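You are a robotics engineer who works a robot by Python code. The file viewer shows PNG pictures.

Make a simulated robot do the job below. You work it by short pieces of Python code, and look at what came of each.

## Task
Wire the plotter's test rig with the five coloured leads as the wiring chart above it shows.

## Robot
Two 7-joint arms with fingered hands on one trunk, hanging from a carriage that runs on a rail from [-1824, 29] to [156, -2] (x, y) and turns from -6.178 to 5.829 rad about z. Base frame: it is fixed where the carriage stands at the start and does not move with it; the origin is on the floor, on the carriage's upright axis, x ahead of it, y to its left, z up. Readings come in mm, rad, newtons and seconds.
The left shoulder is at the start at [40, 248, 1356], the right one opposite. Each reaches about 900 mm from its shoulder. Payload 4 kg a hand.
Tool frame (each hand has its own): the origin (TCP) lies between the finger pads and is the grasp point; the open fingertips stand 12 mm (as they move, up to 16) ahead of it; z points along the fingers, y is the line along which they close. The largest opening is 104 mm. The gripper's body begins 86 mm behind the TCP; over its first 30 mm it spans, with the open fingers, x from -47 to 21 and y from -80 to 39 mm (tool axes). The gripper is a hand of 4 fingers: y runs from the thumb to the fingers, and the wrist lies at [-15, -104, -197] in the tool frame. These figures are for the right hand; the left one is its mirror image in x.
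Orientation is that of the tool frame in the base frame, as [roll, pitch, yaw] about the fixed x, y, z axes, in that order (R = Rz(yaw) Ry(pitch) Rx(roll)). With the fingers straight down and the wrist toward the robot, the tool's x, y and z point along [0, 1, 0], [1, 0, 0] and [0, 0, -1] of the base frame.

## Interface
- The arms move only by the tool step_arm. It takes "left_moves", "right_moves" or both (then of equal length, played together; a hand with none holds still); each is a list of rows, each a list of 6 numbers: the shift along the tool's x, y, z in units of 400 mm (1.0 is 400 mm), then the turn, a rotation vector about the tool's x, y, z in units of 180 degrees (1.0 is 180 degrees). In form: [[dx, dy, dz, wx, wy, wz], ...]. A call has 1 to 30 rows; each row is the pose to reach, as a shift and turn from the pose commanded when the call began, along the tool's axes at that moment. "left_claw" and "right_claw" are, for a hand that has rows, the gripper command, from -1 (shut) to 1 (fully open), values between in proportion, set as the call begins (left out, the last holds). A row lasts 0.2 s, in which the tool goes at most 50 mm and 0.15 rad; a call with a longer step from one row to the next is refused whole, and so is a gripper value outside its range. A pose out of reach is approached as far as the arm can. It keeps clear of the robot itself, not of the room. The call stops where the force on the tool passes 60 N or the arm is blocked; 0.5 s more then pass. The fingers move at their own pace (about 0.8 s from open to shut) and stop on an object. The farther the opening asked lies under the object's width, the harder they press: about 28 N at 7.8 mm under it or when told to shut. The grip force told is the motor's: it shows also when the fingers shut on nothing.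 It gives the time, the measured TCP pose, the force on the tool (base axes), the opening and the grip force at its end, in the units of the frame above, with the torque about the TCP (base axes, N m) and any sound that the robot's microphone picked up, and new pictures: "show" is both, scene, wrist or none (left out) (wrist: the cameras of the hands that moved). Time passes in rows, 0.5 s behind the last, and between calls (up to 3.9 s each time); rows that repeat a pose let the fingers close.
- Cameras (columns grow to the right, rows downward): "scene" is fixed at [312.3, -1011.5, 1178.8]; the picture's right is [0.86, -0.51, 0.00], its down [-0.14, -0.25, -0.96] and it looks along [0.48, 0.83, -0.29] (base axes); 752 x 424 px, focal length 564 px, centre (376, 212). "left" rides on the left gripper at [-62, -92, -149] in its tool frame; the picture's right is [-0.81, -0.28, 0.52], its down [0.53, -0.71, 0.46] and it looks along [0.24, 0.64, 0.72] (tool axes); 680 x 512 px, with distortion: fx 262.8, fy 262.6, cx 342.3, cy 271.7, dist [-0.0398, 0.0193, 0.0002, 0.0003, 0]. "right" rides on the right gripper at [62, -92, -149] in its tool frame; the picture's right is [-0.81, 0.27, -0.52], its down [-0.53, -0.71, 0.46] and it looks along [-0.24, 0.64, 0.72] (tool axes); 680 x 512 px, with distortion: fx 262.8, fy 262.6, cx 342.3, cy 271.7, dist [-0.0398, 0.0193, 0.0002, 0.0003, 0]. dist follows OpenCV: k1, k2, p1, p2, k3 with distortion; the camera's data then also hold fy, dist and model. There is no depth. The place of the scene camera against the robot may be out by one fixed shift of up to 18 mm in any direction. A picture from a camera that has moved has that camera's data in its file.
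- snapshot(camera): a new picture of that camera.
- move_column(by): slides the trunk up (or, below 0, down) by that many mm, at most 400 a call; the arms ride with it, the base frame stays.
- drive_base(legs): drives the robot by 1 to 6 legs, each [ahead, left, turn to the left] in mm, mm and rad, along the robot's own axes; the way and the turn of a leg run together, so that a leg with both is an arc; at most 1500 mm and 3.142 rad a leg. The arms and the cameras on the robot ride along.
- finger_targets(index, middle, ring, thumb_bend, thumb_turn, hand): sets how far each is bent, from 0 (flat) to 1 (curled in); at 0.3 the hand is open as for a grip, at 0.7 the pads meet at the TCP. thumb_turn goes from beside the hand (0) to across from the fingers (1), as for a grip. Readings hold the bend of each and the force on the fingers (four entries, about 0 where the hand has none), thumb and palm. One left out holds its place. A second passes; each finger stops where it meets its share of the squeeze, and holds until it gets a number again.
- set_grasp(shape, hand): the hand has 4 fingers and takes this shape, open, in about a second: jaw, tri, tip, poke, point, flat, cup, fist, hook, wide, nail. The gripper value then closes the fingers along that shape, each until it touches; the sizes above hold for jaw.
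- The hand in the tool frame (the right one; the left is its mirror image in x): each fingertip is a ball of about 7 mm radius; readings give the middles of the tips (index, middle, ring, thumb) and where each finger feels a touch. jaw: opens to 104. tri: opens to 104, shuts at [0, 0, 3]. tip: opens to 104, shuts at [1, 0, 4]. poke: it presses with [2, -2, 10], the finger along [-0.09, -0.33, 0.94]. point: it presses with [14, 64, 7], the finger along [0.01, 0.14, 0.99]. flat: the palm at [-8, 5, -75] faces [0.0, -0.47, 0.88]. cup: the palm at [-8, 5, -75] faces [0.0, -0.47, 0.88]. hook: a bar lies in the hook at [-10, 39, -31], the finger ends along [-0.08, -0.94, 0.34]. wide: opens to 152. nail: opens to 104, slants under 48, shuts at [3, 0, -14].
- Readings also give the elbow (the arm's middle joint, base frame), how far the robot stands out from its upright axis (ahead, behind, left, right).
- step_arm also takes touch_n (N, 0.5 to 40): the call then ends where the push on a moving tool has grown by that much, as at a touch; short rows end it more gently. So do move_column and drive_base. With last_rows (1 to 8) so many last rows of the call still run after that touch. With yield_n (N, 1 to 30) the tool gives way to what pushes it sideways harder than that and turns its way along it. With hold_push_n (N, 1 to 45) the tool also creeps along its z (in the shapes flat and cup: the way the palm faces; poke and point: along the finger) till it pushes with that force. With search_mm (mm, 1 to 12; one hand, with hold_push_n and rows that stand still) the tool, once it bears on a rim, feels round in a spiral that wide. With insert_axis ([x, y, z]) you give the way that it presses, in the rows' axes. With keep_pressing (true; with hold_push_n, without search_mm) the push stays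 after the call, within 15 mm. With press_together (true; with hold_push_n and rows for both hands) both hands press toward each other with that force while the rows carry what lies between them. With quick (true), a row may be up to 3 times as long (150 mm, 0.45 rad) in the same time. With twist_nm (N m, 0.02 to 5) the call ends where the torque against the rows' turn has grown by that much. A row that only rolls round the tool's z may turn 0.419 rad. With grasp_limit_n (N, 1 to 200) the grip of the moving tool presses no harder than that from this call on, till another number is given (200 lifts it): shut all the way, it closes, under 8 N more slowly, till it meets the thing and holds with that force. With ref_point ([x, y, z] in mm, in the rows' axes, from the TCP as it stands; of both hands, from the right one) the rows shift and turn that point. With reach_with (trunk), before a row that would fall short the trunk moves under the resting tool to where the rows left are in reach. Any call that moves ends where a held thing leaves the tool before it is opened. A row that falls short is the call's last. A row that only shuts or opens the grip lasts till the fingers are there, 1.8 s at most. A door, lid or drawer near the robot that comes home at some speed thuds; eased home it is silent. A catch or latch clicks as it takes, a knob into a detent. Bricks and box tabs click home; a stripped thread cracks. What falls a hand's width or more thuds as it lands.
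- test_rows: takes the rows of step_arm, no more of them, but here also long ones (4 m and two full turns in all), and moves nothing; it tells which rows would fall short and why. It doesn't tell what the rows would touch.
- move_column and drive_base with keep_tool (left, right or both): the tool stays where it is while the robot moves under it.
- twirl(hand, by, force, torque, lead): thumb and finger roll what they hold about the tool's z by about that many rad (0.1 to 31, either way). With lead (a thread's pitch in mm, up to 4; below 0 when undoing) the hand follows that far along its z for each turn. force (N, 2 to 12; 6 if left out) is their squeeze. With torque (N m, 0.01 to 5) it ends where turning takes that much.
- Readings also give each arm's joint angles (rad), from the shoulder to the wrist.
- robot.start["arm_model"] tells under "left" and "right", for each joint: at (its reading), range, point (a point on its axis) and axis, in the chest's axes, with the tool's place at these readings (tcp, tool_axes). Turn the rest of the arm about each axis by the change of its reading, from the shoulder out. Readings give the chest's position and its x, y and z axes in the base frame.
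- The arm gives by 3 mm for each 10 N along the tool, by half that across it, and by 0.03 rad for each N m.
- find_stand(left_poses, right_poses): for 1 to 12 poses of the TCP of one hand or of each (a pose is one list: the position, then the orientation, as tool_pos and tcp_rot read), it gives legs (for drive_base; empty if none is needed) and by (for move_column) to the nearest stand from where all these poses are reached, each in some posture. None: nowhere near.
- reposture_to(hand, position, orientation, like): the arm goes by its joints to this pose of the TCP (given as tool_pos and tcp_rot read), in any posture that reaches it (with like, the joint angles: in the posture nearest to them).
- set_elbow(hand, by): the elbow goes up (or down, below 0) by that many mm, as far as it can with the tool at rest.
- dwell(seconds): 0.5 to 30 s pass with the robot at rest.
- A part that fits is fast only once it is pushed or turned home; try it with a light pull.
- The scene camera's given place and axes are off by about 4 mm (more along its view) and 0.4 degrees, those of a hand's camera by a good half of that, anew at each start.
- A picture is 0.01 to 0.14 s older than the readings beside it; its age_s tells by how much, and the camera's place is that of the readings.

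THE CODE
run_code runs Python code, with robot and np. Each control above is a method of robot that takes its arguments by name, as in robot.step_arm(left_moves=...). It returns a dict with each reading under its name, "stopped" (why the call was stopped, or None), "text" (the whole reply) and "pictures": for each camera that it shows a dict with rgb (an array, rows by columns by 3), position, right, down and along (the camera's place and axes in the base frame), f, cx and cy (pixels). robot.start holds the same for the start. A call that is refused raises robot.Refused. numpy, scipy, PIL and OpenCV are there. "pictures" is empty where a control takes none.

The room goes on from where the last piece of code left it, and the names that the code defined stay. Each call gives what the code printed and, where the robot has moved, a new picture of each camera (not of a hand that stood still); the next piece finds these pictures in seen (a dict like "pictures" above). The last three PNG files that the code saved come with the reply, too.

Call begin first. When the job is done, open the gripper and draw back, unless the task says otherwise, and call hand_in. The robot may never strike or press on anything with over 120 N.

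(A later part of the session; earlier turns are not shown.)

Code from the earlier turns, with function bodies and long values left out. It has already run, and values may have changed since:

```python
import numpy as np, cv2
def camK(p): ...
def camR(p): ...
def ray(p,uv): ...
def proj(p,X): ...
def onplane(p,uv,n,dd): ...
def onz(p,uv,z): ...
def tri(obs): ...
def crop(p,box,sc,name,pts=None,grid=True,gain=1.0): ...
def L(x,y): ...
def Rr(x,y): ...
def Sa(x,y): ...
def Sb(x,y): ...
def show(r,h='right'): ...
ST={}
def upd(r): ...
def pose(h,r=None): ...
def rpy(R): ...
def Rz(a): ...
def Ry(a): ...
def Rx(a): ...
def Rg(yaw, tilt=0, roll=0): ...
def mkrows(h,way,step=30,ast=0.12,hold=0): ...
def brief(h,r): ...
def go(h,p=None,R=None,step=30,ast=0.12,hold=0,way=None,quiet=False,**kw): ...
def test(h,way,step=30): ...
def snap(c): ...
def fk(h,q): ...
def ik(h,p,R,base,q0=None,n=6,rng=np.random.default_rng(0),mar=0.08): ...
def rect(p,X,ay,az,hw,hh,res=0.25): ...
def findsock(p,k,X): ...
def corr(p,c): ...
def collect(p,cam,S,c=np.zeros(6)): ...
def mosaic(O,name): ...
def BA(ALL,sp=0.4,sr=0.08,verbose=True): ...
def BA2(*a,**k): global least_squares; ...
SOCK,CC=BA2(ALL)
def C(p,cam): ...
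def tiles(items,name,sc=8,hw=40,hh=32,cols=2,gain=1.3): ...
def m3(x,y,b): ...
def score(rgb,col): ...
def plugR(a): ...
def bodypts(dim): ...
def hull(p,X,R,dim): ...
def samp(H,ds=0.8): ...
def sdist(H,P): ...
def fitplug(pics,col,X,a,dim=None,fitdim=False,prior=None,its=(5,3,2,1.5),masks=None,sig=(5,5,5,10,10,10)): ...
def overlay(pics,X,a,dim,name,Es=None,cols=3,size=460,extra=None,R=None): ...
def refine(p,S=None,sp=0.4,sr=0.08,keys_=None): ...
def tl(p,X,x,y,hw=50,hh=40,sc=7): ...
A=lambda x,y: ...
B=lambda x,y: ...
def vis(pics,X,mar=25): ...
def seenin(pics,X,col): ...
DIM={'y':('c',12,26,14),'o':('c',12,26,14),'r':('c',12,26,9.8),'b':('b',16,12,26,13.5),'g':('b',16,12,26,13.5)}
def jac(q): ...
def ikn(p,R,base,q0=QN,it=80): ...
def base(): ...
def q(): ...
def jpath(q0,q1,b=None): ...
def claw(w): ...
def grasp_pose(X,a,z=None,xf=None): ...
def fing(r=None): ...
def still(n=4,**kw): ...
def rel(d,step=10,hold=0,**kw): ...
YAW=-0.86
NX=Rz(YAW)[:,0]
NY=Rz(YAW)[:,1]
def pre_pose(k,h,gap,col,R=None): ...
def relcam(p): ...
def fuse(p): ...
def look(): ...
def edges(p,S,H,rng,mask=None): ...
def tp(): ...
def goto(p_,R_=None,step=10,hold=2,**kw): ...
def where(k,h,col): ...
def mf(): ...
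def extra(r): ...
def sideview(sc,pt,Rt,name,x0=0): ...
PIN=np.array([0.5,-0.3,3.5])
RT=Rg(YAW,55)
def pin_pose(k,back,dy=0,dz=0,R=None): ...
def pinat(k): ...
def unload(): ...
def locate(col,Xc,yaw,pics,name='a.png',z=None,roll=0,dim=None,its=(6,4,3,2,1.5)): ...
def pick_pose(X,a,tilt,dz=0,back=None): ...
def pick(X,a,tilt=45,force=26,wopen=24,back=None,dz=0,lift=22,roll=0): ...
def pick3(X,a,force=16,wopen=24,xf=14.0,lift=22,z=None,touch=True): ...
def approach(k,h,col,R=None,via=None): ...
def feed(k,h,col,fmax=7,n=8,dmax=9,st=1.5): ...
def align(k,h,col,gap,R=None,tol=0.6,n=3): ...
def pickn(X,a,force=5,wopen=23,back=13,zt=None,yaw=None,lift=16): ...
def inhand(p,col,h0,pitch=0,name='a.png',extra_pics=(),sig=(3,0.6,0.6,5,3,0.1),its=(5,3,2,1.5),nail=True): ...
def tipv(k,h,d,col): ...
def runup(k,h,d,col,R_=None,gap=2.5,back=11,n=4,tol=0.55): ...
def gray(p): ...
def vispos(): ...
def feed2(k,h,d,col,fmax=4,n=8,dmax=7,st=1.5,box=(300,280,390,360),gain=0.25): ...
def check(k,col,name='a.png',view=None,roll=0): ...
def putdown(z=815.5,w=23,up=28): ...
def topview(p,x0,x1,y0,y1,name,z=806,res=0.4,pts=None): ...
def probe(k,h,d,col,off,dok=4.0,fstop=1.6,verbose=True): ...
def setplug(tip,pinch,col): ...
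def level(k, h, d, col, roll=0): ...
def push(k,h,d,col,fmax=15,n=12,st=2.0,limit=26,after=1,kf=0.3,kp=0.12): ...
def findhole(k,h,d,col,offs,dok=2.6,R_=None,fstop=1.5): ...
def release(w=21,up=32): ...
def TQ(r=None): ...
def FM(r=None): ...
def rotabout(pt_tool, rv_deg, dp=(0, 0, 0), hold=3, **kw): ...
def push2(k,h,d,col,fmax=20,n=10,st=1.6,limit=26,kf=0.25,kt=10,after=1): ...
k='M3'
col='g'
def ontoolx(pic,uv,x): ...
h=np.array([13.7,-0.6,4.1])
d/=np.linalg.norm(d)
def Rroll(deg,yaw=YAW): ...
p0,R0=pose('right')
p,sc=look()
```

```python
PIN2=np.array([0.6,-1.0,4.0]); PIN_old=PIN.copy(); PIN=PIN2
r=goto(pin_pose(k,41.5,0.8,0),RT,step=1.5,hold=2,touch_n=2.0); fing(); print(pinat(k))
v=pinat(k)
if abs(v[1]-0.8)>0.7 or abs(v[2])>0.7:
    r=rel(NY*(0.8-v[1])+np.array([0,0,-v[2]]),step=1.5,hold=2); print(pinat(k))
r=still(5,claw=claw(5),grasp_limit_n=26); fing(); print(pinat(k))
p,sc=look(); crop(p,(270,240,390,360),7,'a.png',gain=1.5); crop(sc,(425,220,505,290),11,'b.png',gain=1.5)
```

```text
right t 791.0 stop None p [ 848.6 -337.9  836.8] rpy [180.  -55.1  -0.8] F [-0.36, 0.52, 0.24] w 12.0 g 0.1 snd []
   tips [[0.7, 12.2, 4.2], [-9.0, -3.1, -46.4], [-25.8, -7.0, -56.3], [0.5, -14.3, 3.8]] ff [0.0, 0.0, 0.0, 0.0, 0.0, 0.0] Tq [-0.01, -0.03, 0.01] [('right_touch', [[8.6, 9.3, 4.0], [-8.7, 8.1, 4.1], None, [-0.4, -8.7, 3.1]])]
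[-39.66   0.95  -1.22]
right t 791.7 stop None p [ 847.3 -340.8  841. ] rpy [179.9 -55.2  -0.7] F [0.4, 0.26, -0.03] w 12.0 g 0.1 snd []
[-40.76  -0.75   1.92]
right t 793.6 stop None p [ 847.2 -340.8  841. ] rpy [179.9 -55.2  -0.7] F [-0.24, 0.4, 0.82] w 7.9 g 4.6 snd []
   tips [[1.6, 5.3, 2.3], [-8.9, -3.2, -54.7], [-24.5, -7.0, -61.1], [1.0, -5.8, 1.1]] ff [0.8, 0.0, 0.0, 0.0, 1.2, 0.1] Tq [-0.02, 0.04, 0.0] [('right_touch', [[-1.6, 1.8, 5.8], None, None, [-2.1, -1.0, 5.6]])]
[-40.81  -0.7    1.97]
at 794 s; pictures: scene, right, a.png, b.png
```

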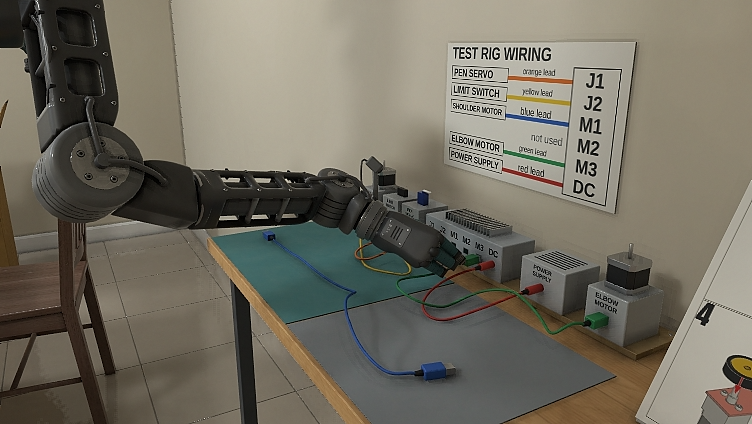

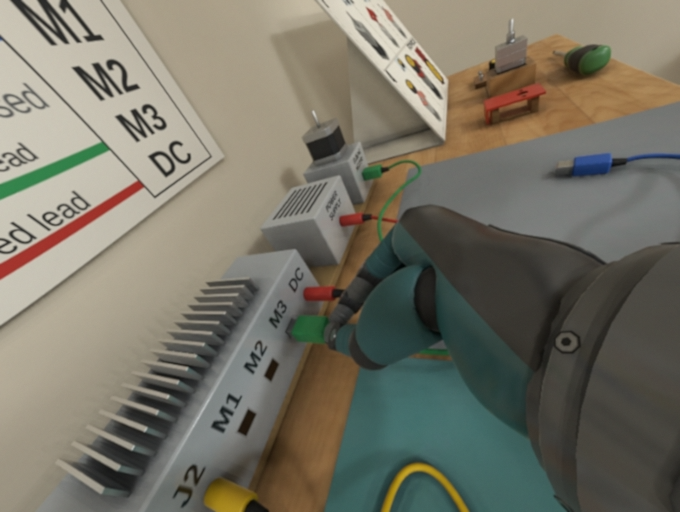

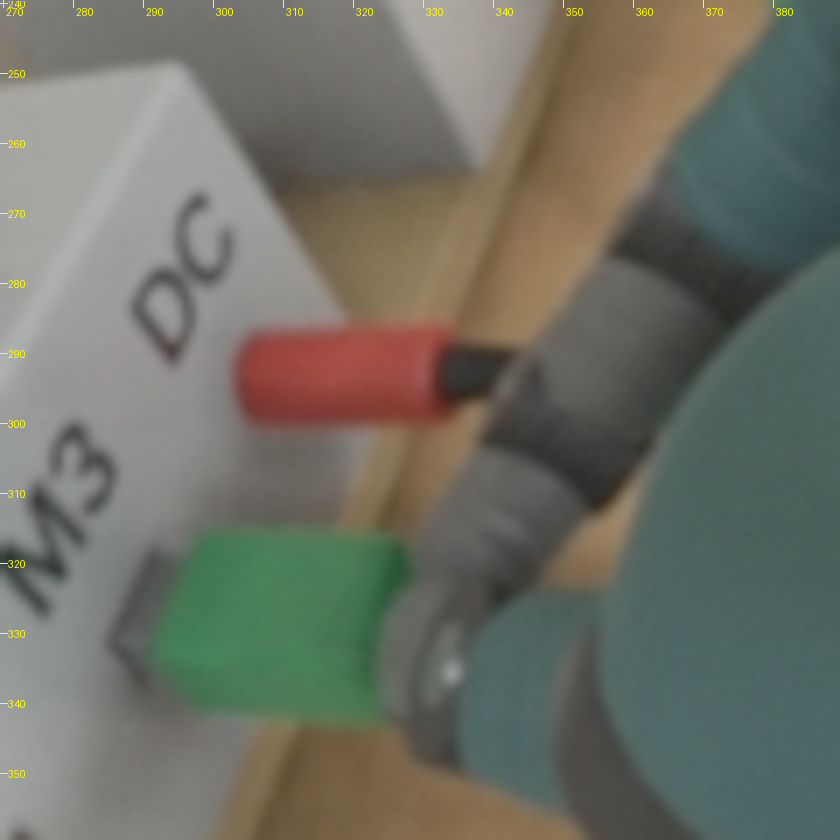

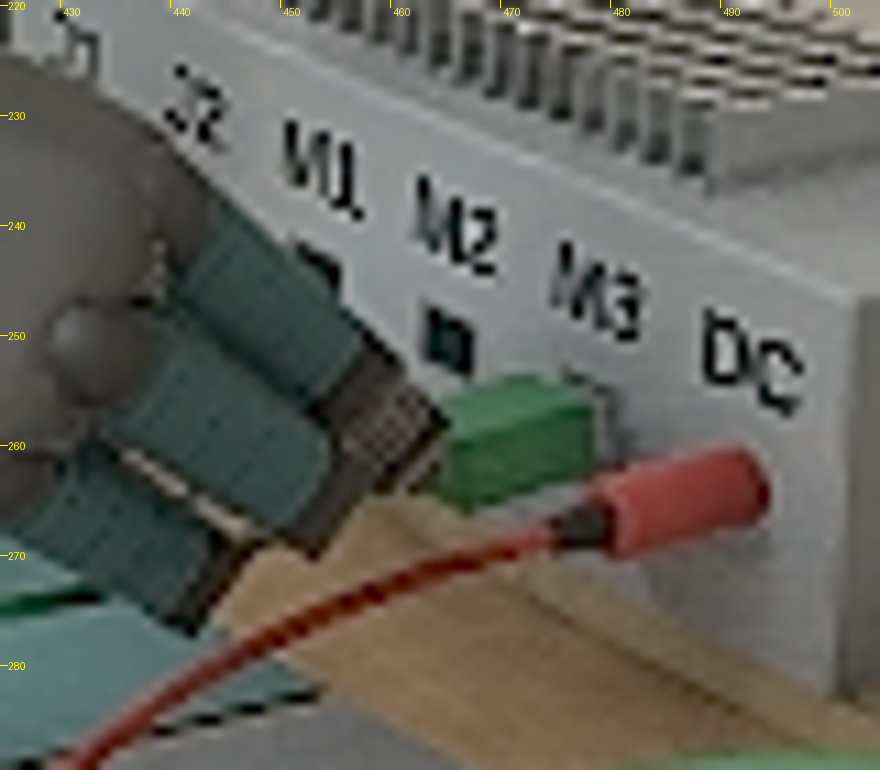

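```python
def mid():
    t=np.array(ST['right_fingertips']); return (t[0]+t[3])/2
def midat(k):
    pf,Rf=tp(); d_=pf+Rf@mid()-SOCK[k]; return np.array([d_@NX,d_@NY,d_[2]])
r=still(4,claw=claw(13)); fing(); v=midat(k); print(v)
r=rel(NX*(-40-v[0])+NY*(0.3-v[1])*0.7+np.array([0,0,(-0.7-v[2])*0.7]),step=1.5,hold=3); print(midat(k))
r=still(5,claw=claw(8.5)); fing(); print(midat(k))
p,sc=look(); crop(p,(270,240,390,360),7,'a.png',gain=1.5); crop(sc,(425,220,505,290),11,'b.png',gain=1.5)
```

```text
right t 795.0 stop None p [ 847.2 -341.   840.9] rpy [179.9 -55.1  -0.6] F [-0.11, 0.06, 0.44] w 10.9 g 0.1 snd []
   tips [[1.8, 6.7, 1.9], [-8.0, -3.3, -53.6], [-24.5, -7.0, -61.1], [1.1, -8.0, 2.3]] ff [0.1, 0.0, 0.0, 0.1, 0.2, 0.0] Tq [0.0, 0.0, 0.01] [('right_touch', [[-1.6, 1.8, 5.8], None, None, [-2.1, -1.0, 5.6]])]
[-41.96  -1.28   3.57]
right t 796.4 stop None p [ 849.9 -338.5  837.9] rpy [179.8 -55.1  -0.8] F [-1.35, -0.8, 2.3] w 10.9 g 0.2 snd []
[-40.77  -0.26   0.33]
right t 797.9 stop None p [ 849.9 -338.2  837.8] rpy [180.  -55.1  -0.9] F [-1.06, -0.42, 1.72] w 9.2 g 3.2 snd []
   tips [[0.8, 7.7, 2.7], [-7.9, -3.4, -56.3], [-24.3, -5.4, -62.8], [1.5, -6.9, 1.0]] ff [2.7, 0.0, 0.1, 0.0, 2.0, 0.0] Tq [-0.02, 0.02, -0.02] [('right_touch', [[0.4, 3.7, 5.9], None, None, [-0.7, -2.1, 4.2]])]
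[-40.75  -0.23   0.41]
at 798 s; pictures: scene, right, a.png, b.png
```

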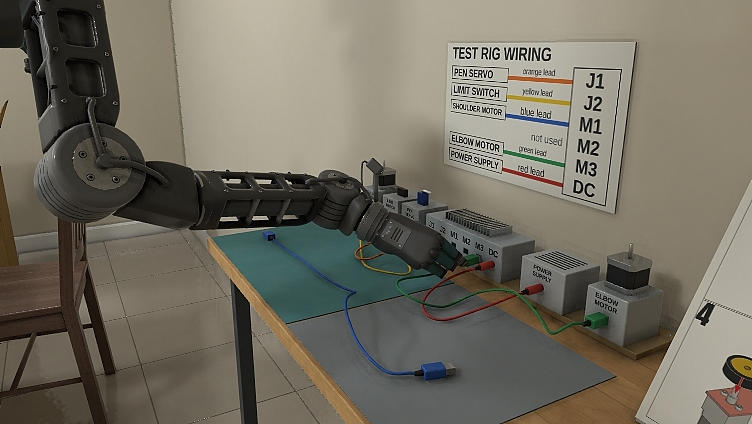

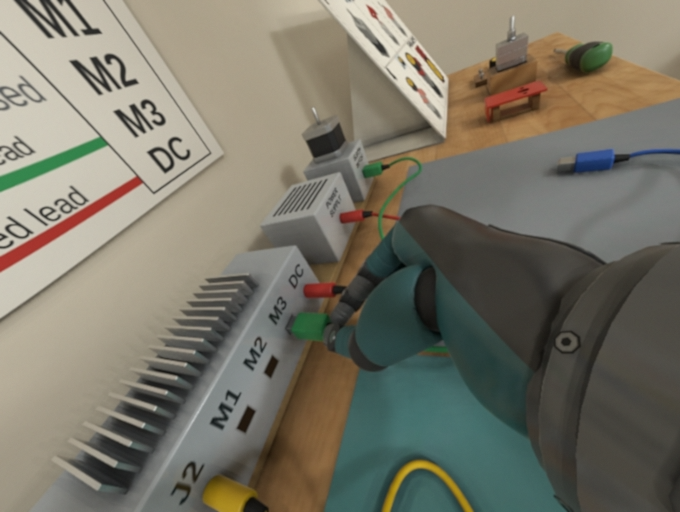

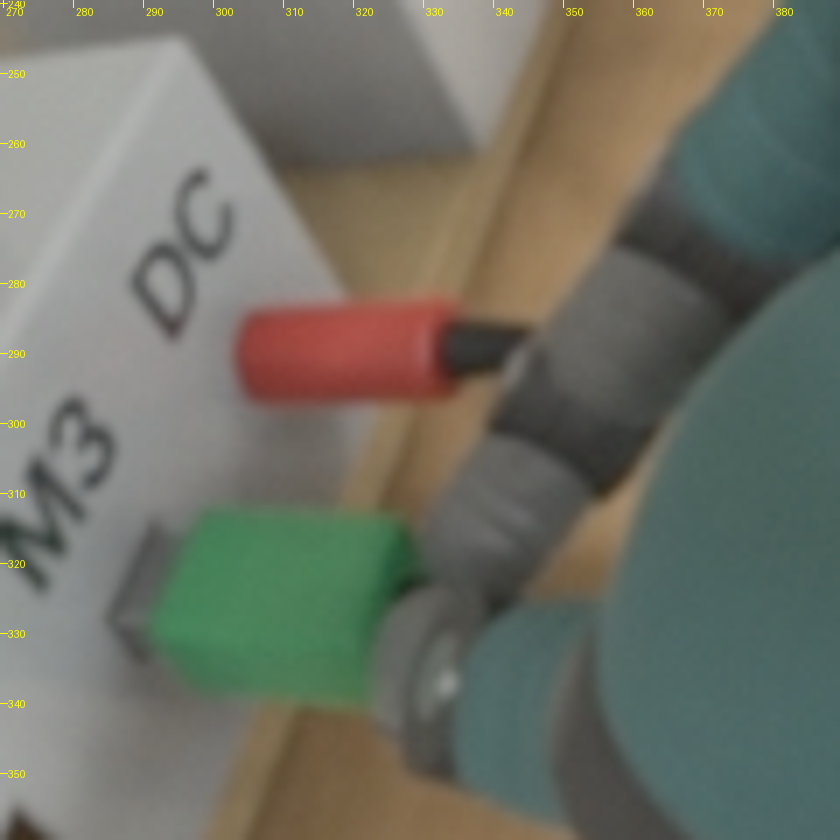

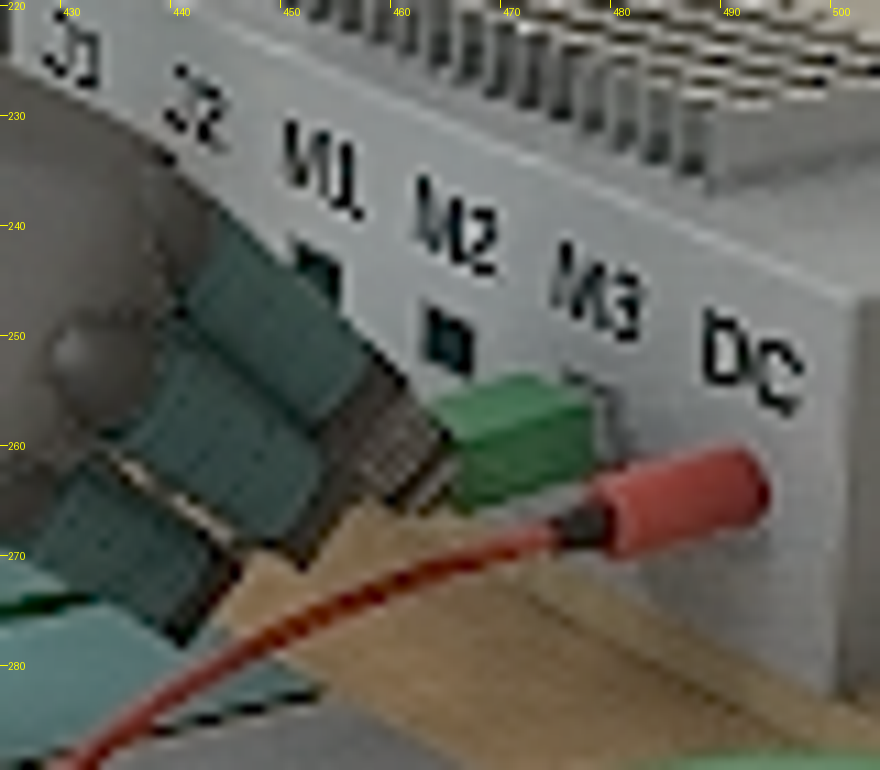

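```python
r=still(5,claw=claw(19)); fing(); v=midat(k); print(v)
r=still(4,claw=claw(13)); fing(); v=midat(k); print(v)
p,sc=look(); p=refine(p)
X2,a2,_,Es,e=fitplug([p,sc],'g',SOCK[k]-NX*5,(YAW,0,0)); dd=X2-SOCK[k]; print(np.array([dd@NX,dd@NY,dd[2]]),a2,e); overlay([p,sc],X2,a2,DIM['g'],'c.png',Es,size=500,extra=SOCK[k])
crop(p,(270,240,390,360),7,'a.png',gain=1.5); crop(sc,(425,220,505,290),11,'b.png',gain=1.5)
```

```text
right t 799.7 stop None p [ 850.4 -338.   837.4] rpy [180.  -55.   -0.9] F [-0.22, 0.06, 0.35] w 17.5 g 0.0 snd []
   tips [[-0.4, 15.9, 4.1], [-9.1, -4.4, -47.6], [-24.7, -7.1, -54.9], [-0.1, -16.6, 3.6]] ff [0.1, 0.1, 0.1, 0.0, 0.0, 0.1] Tq [0.01, -0.02, -0.01] [('right_touch', [[0.4, 3.7, 5.9], None, None, [-0.7, -2.1, 4.2]])]
[-39.46   0.76  -2.39]
right t 801.2 stop None p [ 849.9 -338.   837.6] rpy [180.  -55.   -0.9] F [-0.53, -0.49, 0.23] w 8.4 g 1.9 snd []
   tips [[1.1, 8.4, 3.0], [-9.2, -3.0, -56.2], [-25.6, -5.5, -62.9], [-0.3, -8.9, 2.6]] ff [1.4, 0.0, 0.1, 0.0, 1.2, 0.0] Tq [0.0, -0.01, 0.01] [('right_touch', [[-0.5, 4.4, 5.0], None, None, [-0.9, -1.6, 4.8]])]
[-40.46   0.65  -1.  ]
[-4.4  -1.39 -2.58] [-8.21 -9.04  3.42] [0.34, 0.55]
at 801 s; pictures: scene, c.png, a.png, b.png
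```

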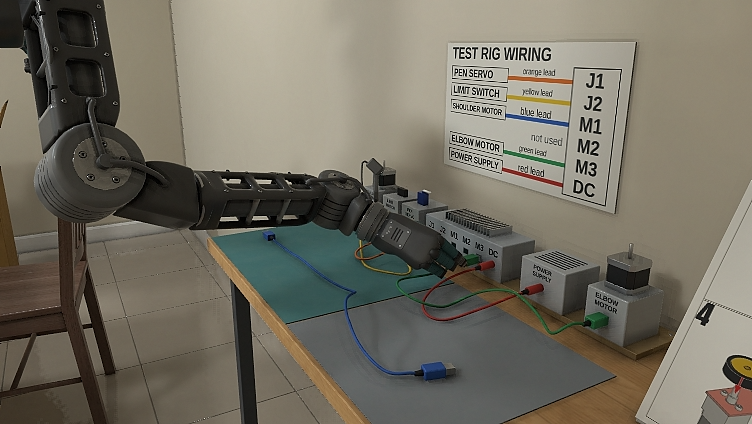

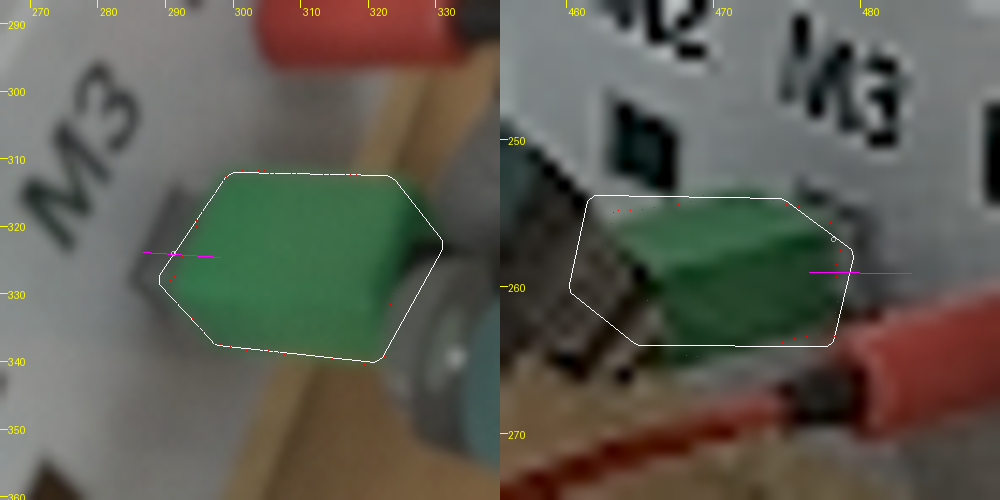

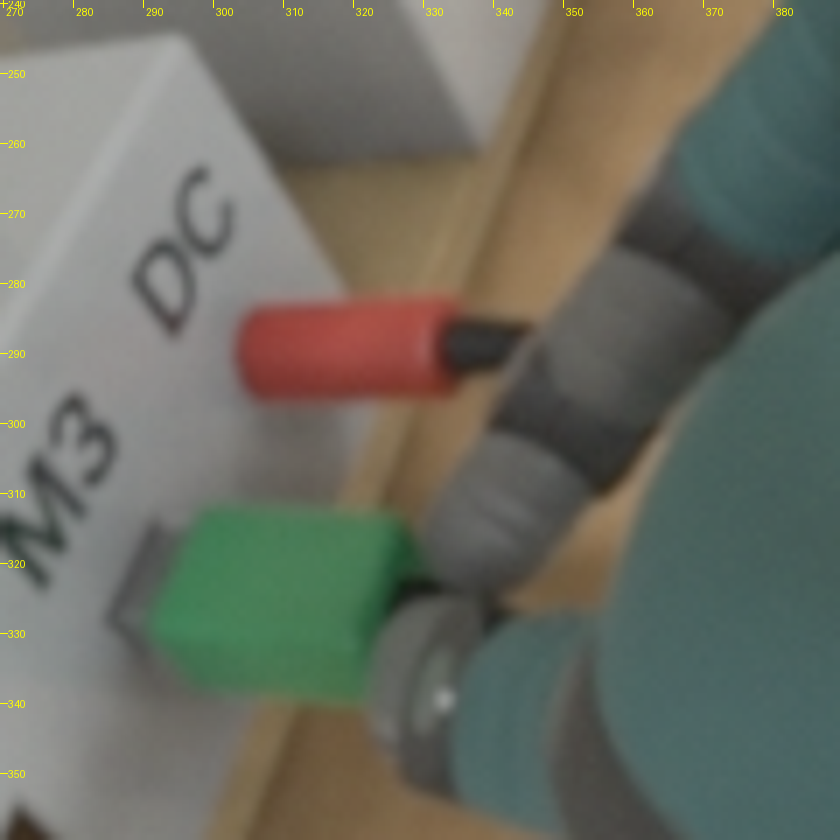

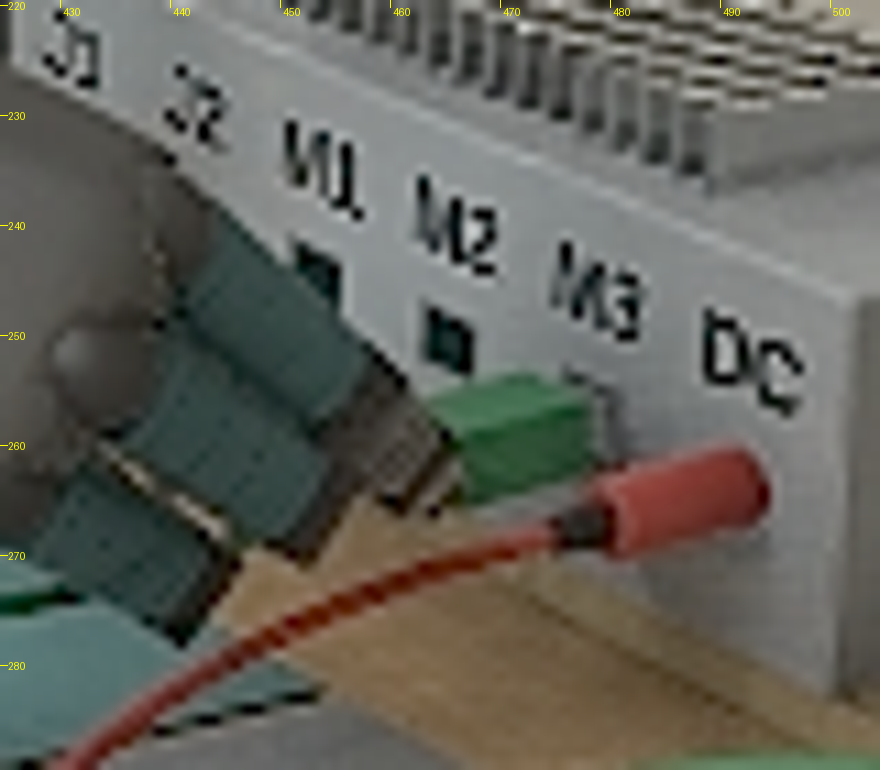

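```python
def pushback(k,fmax=20,n=14,st=1.6,zt=-0.3,yt=0.3,kp=0.3,kf=0.12,after=1,**kw):
    snapd=False; left=after; ims=[]
    for i in range(n):
        v=midat(k); F_=FM()
        r=rel(NX*st+NY*np.clip((yt-v[1])*kp+kf*(F_@NY),-.6,.6)+np.array([0,0,np.clip((zt-v[2])*kp+kf*F_[2],-.6,.6)]),step=2.2,hold=3,quiet=True,**kw)
        v=midat(k); F_=FM(); tips=r['right_fingertips']
        print(i,'mid',v,'F',F_,'w',r['right_grip_width'],'g',r['right_grip_force'],r['stopped'],r.get('heard'),tips[0],tips[3],r['right_touch'][0],r['right_touch'][3])
        if r.get('heard'): snapd=True
        if snapd:
            if left==0: break
            left-=1
        if r['stopped'] or -F_@NX>fmax or abs(mid()[0])>7 or tips[0][1]-tips[3][1]>25: break
    return snapd
s=pushback(k,fmax=8,n=8)
p,sc=look(); crop(p,(270,240,390,360),7,'a.png',gain=1.5); crop(sc,(425,220,505,290),11,'b.png',gain=1.5)
```

```text
0 mid [-38.28  -0.67  -1.11] F [-1.41  0.27  0.38] w 6.8 g 0.3 None None [1.8, 10.5, 3.5] [-0.3, -10.0, 2.9] [3.6, 8.2, 7.5] None
1 mid [-37.57  -0.38  -0.98] F [-3.45 -0.55  0.3 ] w 6.8 g 0.4 None None [1.8, 10.5, 3.5] [-0.3, -10.0, 2.9] [4.1, 9.2, 8.5] [3.8, -6.7, 8.4]
2 mid [-37.67  -0.18  -2.32] F [-5.55 -0.28  1.14] w 6.8 g 1.1 None None [1.8, 10.5, 3.5] [-0.3, -10.0, 2.9] [3.4, 9.2, 7.3] [3.9, -7.1, 7.7]
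3 mid [-36.6   -0.01  -1.  ] F [-7.35 -0.57  0.43] w 6.5 g 0.6 None None [1.8, 10.5, 3.5] [-0.3, -10.0, 2.9] [4.2, 9.0, 7.6] [4.0, -6.9, 7.8]
4 mid [-36.18  -1.16  -1.35] F [-9.88 -0.98  1.22] w 6.6 g 0.5 None None [1.8, 10.5, 3.5] [-0.3, -10.0, 2.9] [4.0, 8.4, 7.1] [3.3, -7.0, 6.7]
at 806 s; pictures: scene, right, a.png, b.png
```

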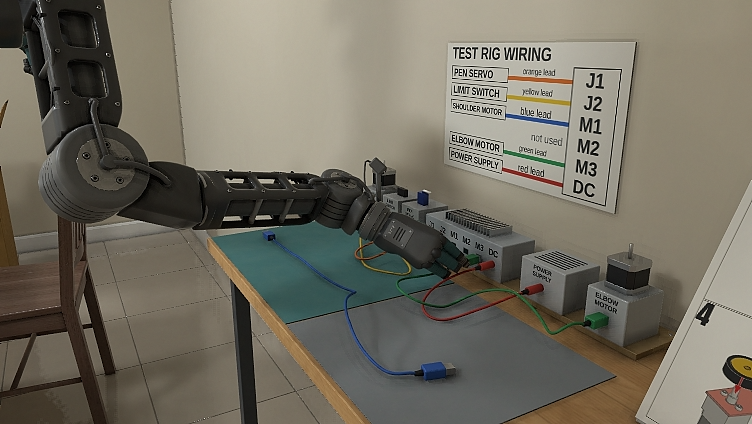

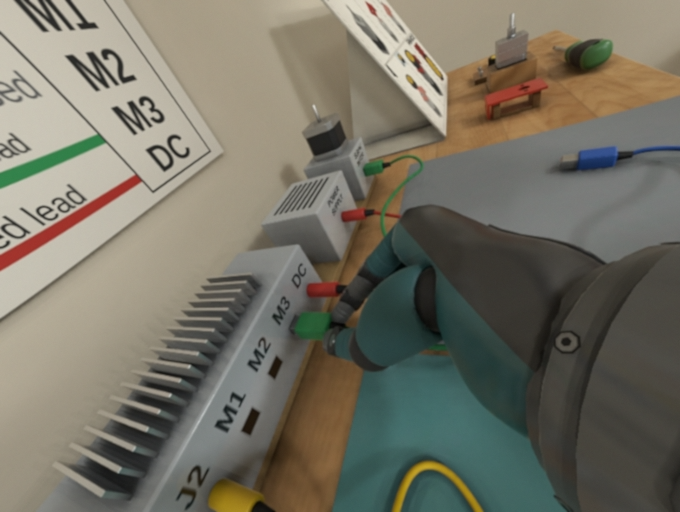

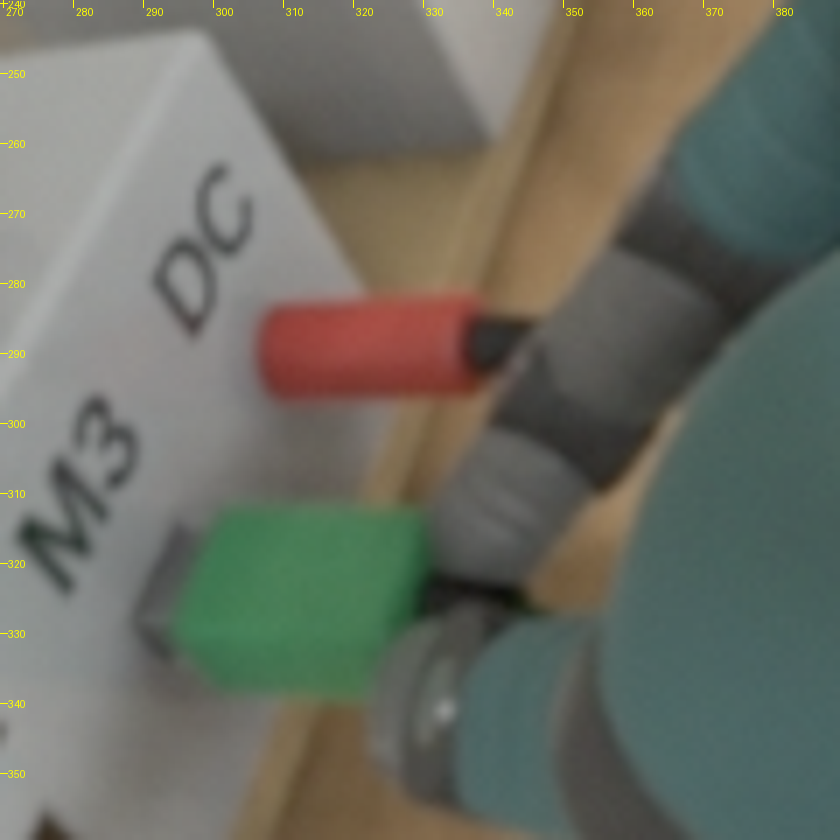

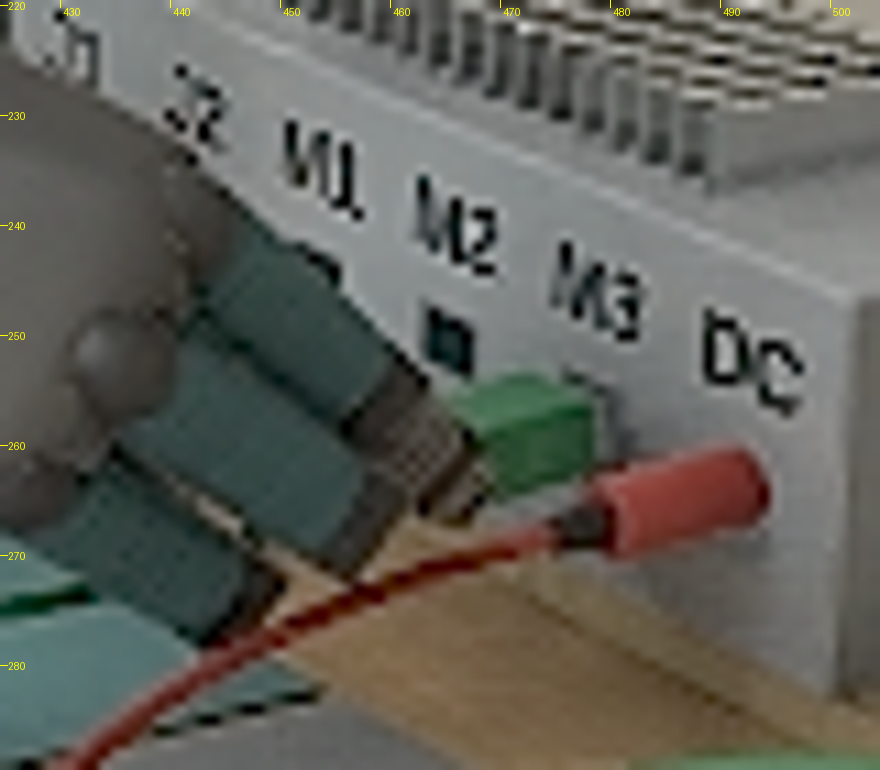

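```python
s=pushback(k,fmax=21,n=9,zt=0.0,yt=0.0); print(s)
p,sc=look(); crop(p,(270,240,390,360),7,'a.png',gain=1.5); crop(sc,(425,220,505,290),11,'b.png',gain=1.5)
```

```text
0 mid [-35.94  -0.73  -1.44] F [-10.38  -1.04   0.55] w 6.6 g 0.4 None None [1.8, 10.5, 3.5] [-1.4, -9.6, 3.4] [2.4, 8.7, 6.2] [3.5, -7.4, 7.5]
1 mid [-35.48  -1.1   -1.57] F [-11.53  -0.97   0.3 ] w 7.1 g 1.0 None None [0.7, 10.6, 4.0] [-1.4, -9.6, 3.4] [3.1, 10.6, 6.8] [2.9, -7.0, 7.2]
2 mid [-33.21  -1.62  -0.4 ] F [-10.57  -1.24   0.06] w 7.1 g 0.5 None None [0.7, 10.6, 4.0] [-1.4, -9.6, 3.4] [2.8, 9.9, 7.5] [1.8, -6.4, 7.5]
3 mid [-31.41  -0.77  -0.14] F [-9.6  -1.36  0.32] w 7.1 g 0.8 None snap [0.7, 10.6, 4.0] [-1.4, -9.6, 3.4] [3.7, 9.6, 8.4] [2.4, -7.8, 7.0]
4 mid [-31.18  -1.58  -0.07] F [-11.6   -1.26   1.23] w 7.1 g 0.9 None None [0.7, 10.6, 4.0] [-1.4, -9.6, 3.4] [3.3, 10.2, 7.5] [2.0, -7.0, 8.0]
True
at 810 s; pictures: scene, right, a.png, b.png
```

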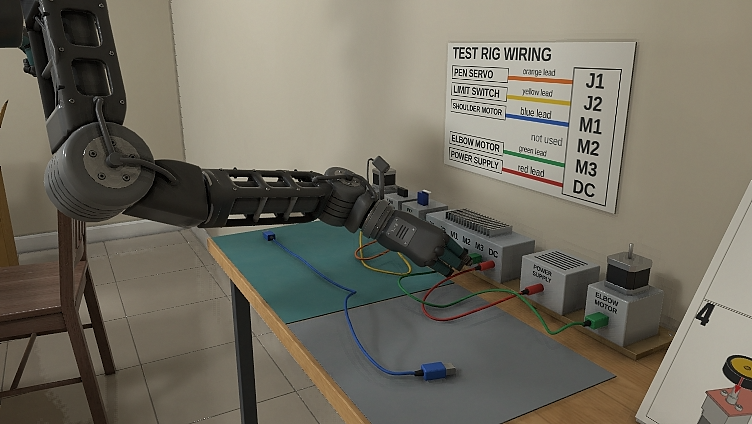

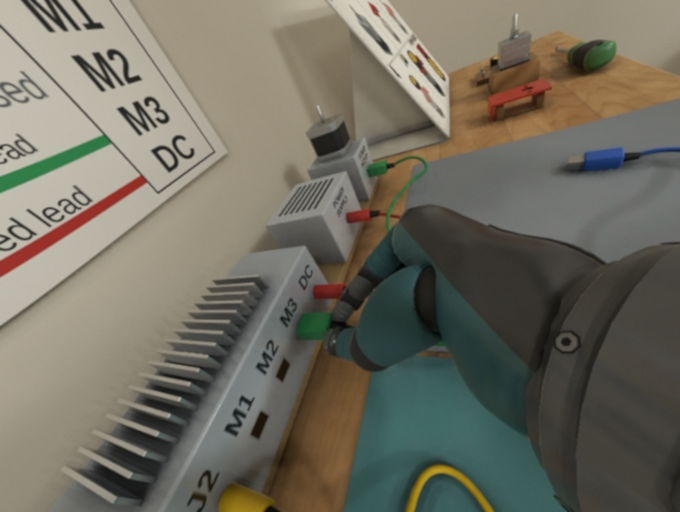

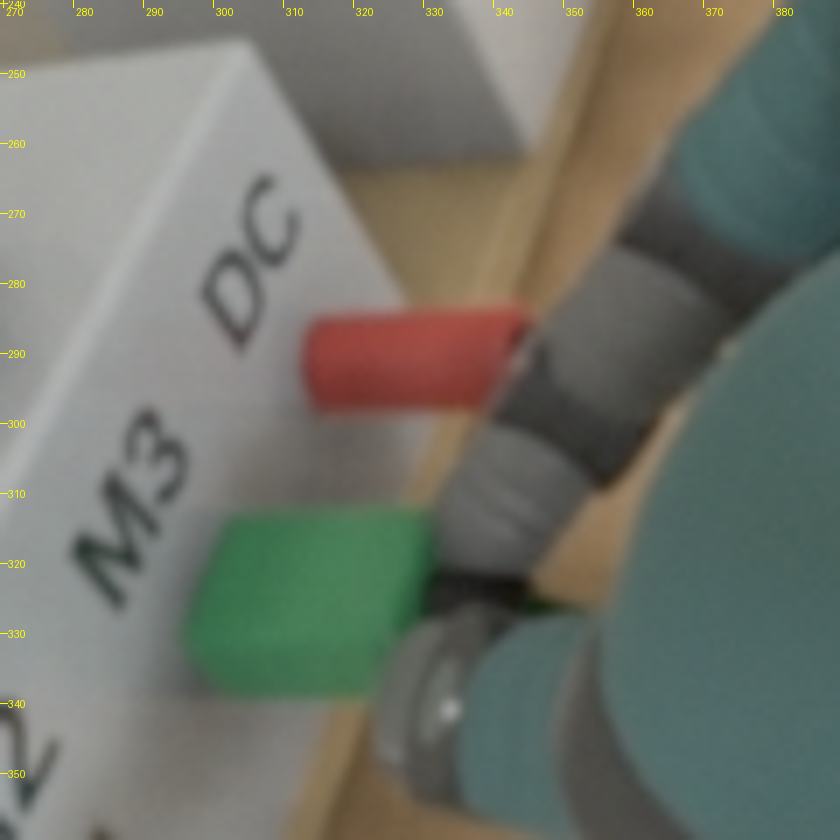

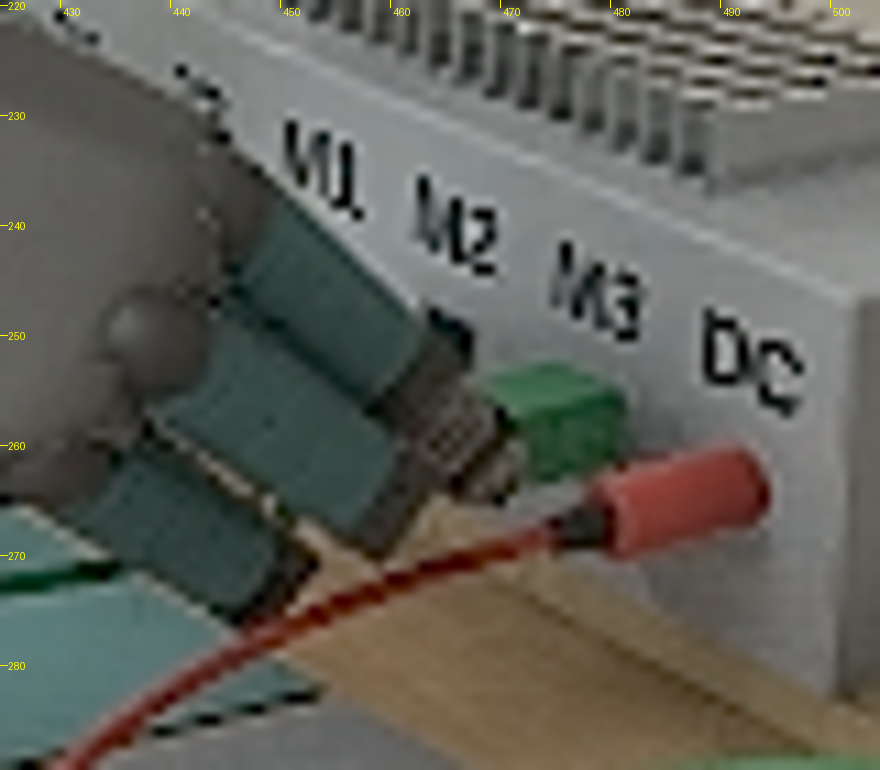

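```python
r=rel(-NX*8,step=2.5,hold=1); 
r=still(4,claw=claw(20)); fing()
r=rel((-6,1,35),step=6,hold=1)
r=go('right',(800,-345,895),Rg(15,25),step=12,ast=0.1,quiet=True)
check('M3','g',view=((795,-385,880),Rg(30,10)))
p,sc=look(); topview(sc,540,900,-640,90,'c.png',res=.5)
```

```text
right t 811.6 stop None p [ 856.8 -337.7  840.2] rpy [-179.3  -55.1   -1.7] F [-2.6, -1.4, -0.5] w 7.1 g 0.5 snd []
right t 813.2 stop None p [ 859.2 -337.4  840.7] rpy [-179.3  -55.2   -1.6] F [-0.98, -0.23, -0.21] w 20.5 g 0.1 snd []
   tips [[-0.6, 17.9, 4.0], [-9.5, -3.0, -47.2], [-24.8, -7.2, -55.1], [-0.3, -18.5, 3.8]] ff [0.0, 0.0, 0.0, 0.1, 0.1, 0.0] Tq [0.03, 0.0, -0.01] [('right_touch', [[3.5, 9.6, 9.0], None, None, None])]
right t 814.9 stop None p [ 852.8 -336.4  874.7] rpy [-179.3  -55.2   -1.6] F [-0.1, 0.1, 0.6] w 20.5 g 0.1 snd []
M3 front vs socket [-0.54  0.27 -0.05] [ 0.39 -1.76  1.81] [0.21, 0.2]
at 818 s; pictures: scene, right, a.png, c.png
```

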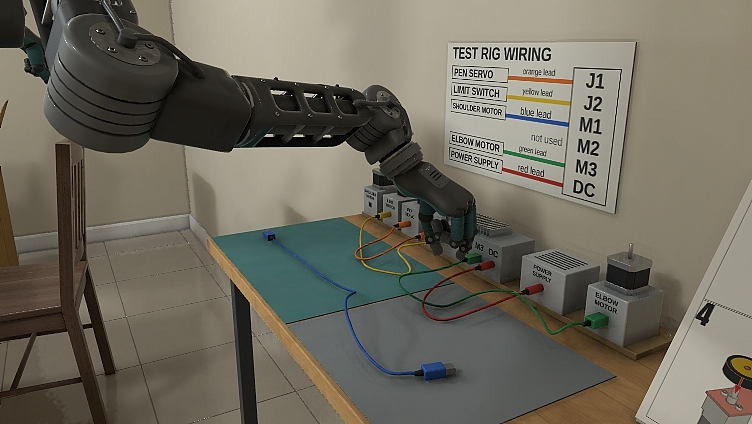

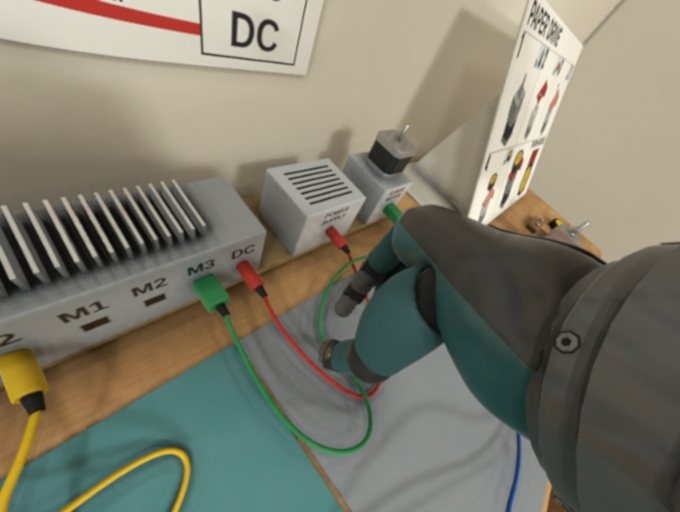

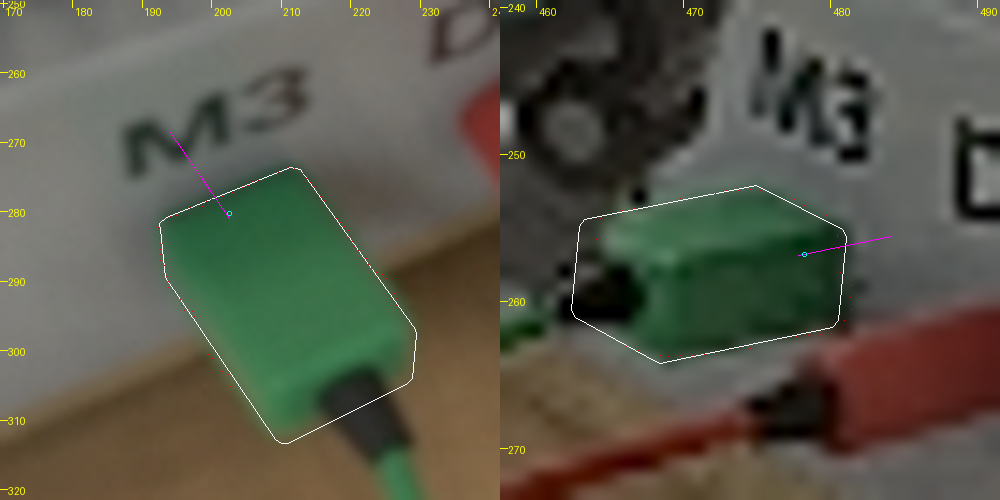

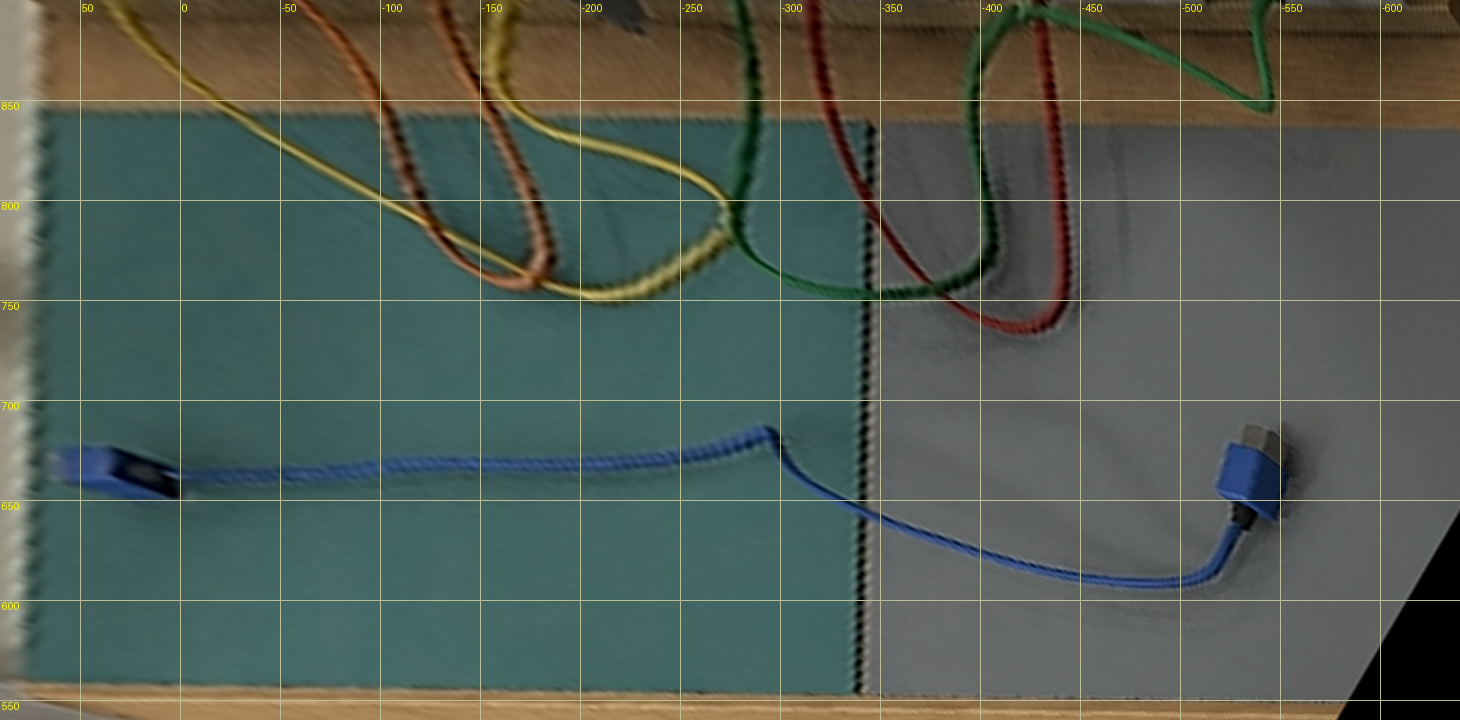

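```python
q()
r=go('right',(740,-440,915),Rg(15,0),step=15,hold=1,quiet=True); q()
el=ST['right_elbow'][2]
if el>1090:
    r=upd(robot.set_elbow(hand='right',by=float(1055-el))); q()
r=upd(robot.set_grasp(shape='tri',hand='right'))
r=go('right',(612,-530,865),Rg(-10),step=20,hold=2,claw=claw(28)); q()
p,sc=look()
Xb1,ab1=locate('b',(655,-543),-15,[p],'a.png',roll=0)
```

```text
q [-0.876, 0.564, 0.806, 1.85, 0.274, -1.225, 1.613] el [364.4, -411.4, 1133.4] chest [150.9, -2.7, 1317.5]
   q [-0.831, 0.49, 0.953, 1.899, 0.255, -1.585, 1.539] el [349.9, -405.4, 1118.7] chest [151.9, -2.7, 1318.5]
   q [-0.586, 0.344, 1.028, 1.901, 0.049, -1.625, 1.292] el [351.8, -345.8, 1061.5] chest [151.2, -3.3, 1318.3]
right t 824.3 stop None p [ 611.2 -528.8  866.1] rpy [-180.     0.2  -10.2] F [0.09, -0.05, -0.22] w 26.3 g 0.1 snd []
   q [-0.632, 0.106, 1.21, 1.848, -0.017, -1.607, 1.454] el [278.8, -318.5, 1056.4] chest [150.9, -1.7, 1319.2]
plug front [ 667.69 -546.96  809.81] angles [-14.94   0.1    0.42] [0.24]
at 824 s; pictures: scene, right, a.png
```

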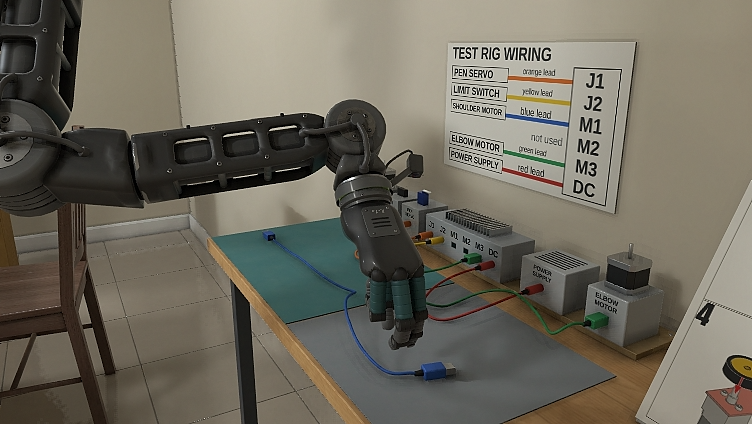

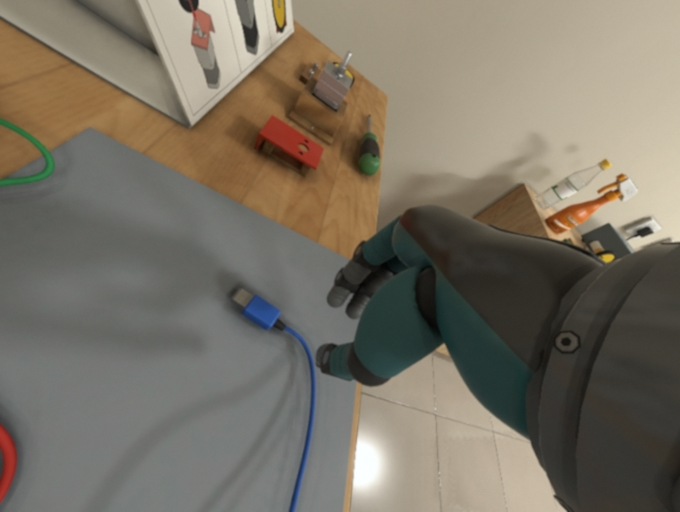

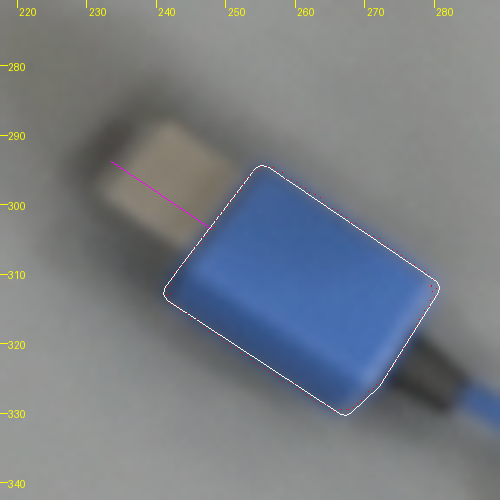

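```python
k='M1'; col='b'
r=pick3(Xb1,ab1,force=9,wopen=25,xf=15.3,lift=0,touch=True)
pt,Rt=tp(); h0=Rt.T@(Xb1-pt); print('h0',h0)
r=rel((0,0,22),step=6,hold=2); fing()
p,sc=look()
h,d=inhand(p,'b',(h0[0],-0.6,h0[2]-0.5),extra_pics=[sc],name='a.png',sig=(3,0.6,0.4,5,2,2),nail=False)
```

```text
right t 826.4 stop None p [ 651.8 -541.8  822.6] rpy [-179.9   -0.1  -15.1] F [0.23, -0.09, 0.0] w 24.8 g 0.1 snd []
   q [-0.525, 0.241, 1.166, 1.581, -0.072, -1.557, 1.548] el [335.0, -320.3, 1047.1] chest [151.3, -1.6, 1318.2]
right t 828.6 stop stopped in row 7 (right hand): the force on the tool changed by as much as was asked; the commanded pose now lies on the row's line, as far along as the tool got p [ 653.5 -544.5  813.4] rpy [-179.9    0.   -15.1] F [-0.6, -0.2, 0.0] w 24.8 g 0.0 snd []
   tips [[7.7, 20.4, 3.5], [-9.3, 19.8, 4.2], [-24.8, -7.2, -55.1], [0.0, -20.7, 2.6]] ff [0.0, 0.1, 0.1, 0.0, 0.4, 0.0] Tq [-0.02, 0.0, -0.01] [('right_touch', [None, None, None, [3.6, -24.1, 12.3]])]
   at [ 653.33 -544.15  813.82] aim [ 652.91 -543.02  815.3 ]
right t 830.7 stop None p [ 653.7 -544.3  813.6] rpy [-180.     0.   -15.1] F [0.0, 0.1, 0.46] w 12.1 g 9.2 snd []
   tips [[8.6, 13.2, 4.3], [-8.9, 13.3, 4.0], [-25.7, -4.8, -65.2], [0.0, -14.0, 3.4]] ff [5.2, 4.1, 0.0, 0.0, 9.1, 0.0] Tq [-0.03, 0.0, -0.02] [('right_touch', [[9.3, 8.6, 4.6], [-9.1, 8.0, 2.9], None, [-0.5, -9.5, 3.0]])]
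h0 [14.51 -0.88  4.2 ]
right t 832.0 stop None p [ 653.7 -543.9  836.8] rpy [-180.     0.   -15.1] F [0.14, -0.1, -0.17] w 12.1 g 8.8 snd []
   tips [[8.6, 13.2, 4.3], [-8.9, 13.3, 4.0], [-25.0, -4.8, -66.1], [0.0, -14.0, 3.4]] ff [5.1, 4.2, 0.1, 0.1, 9.2, 0.0] Tq [0.05, -0.01, -0.01] [('right_touch', [[8.9, 8.8, 3.4], [-8.2, 8.7, 3.0], None, [-0.3, -9.2, 3.0]])]
in tool [14.33 -0.45  3.61] dir deg y,z [-0.13 -0.25] [0.24]
at 832 s; pictures: scene, right, a.png
```

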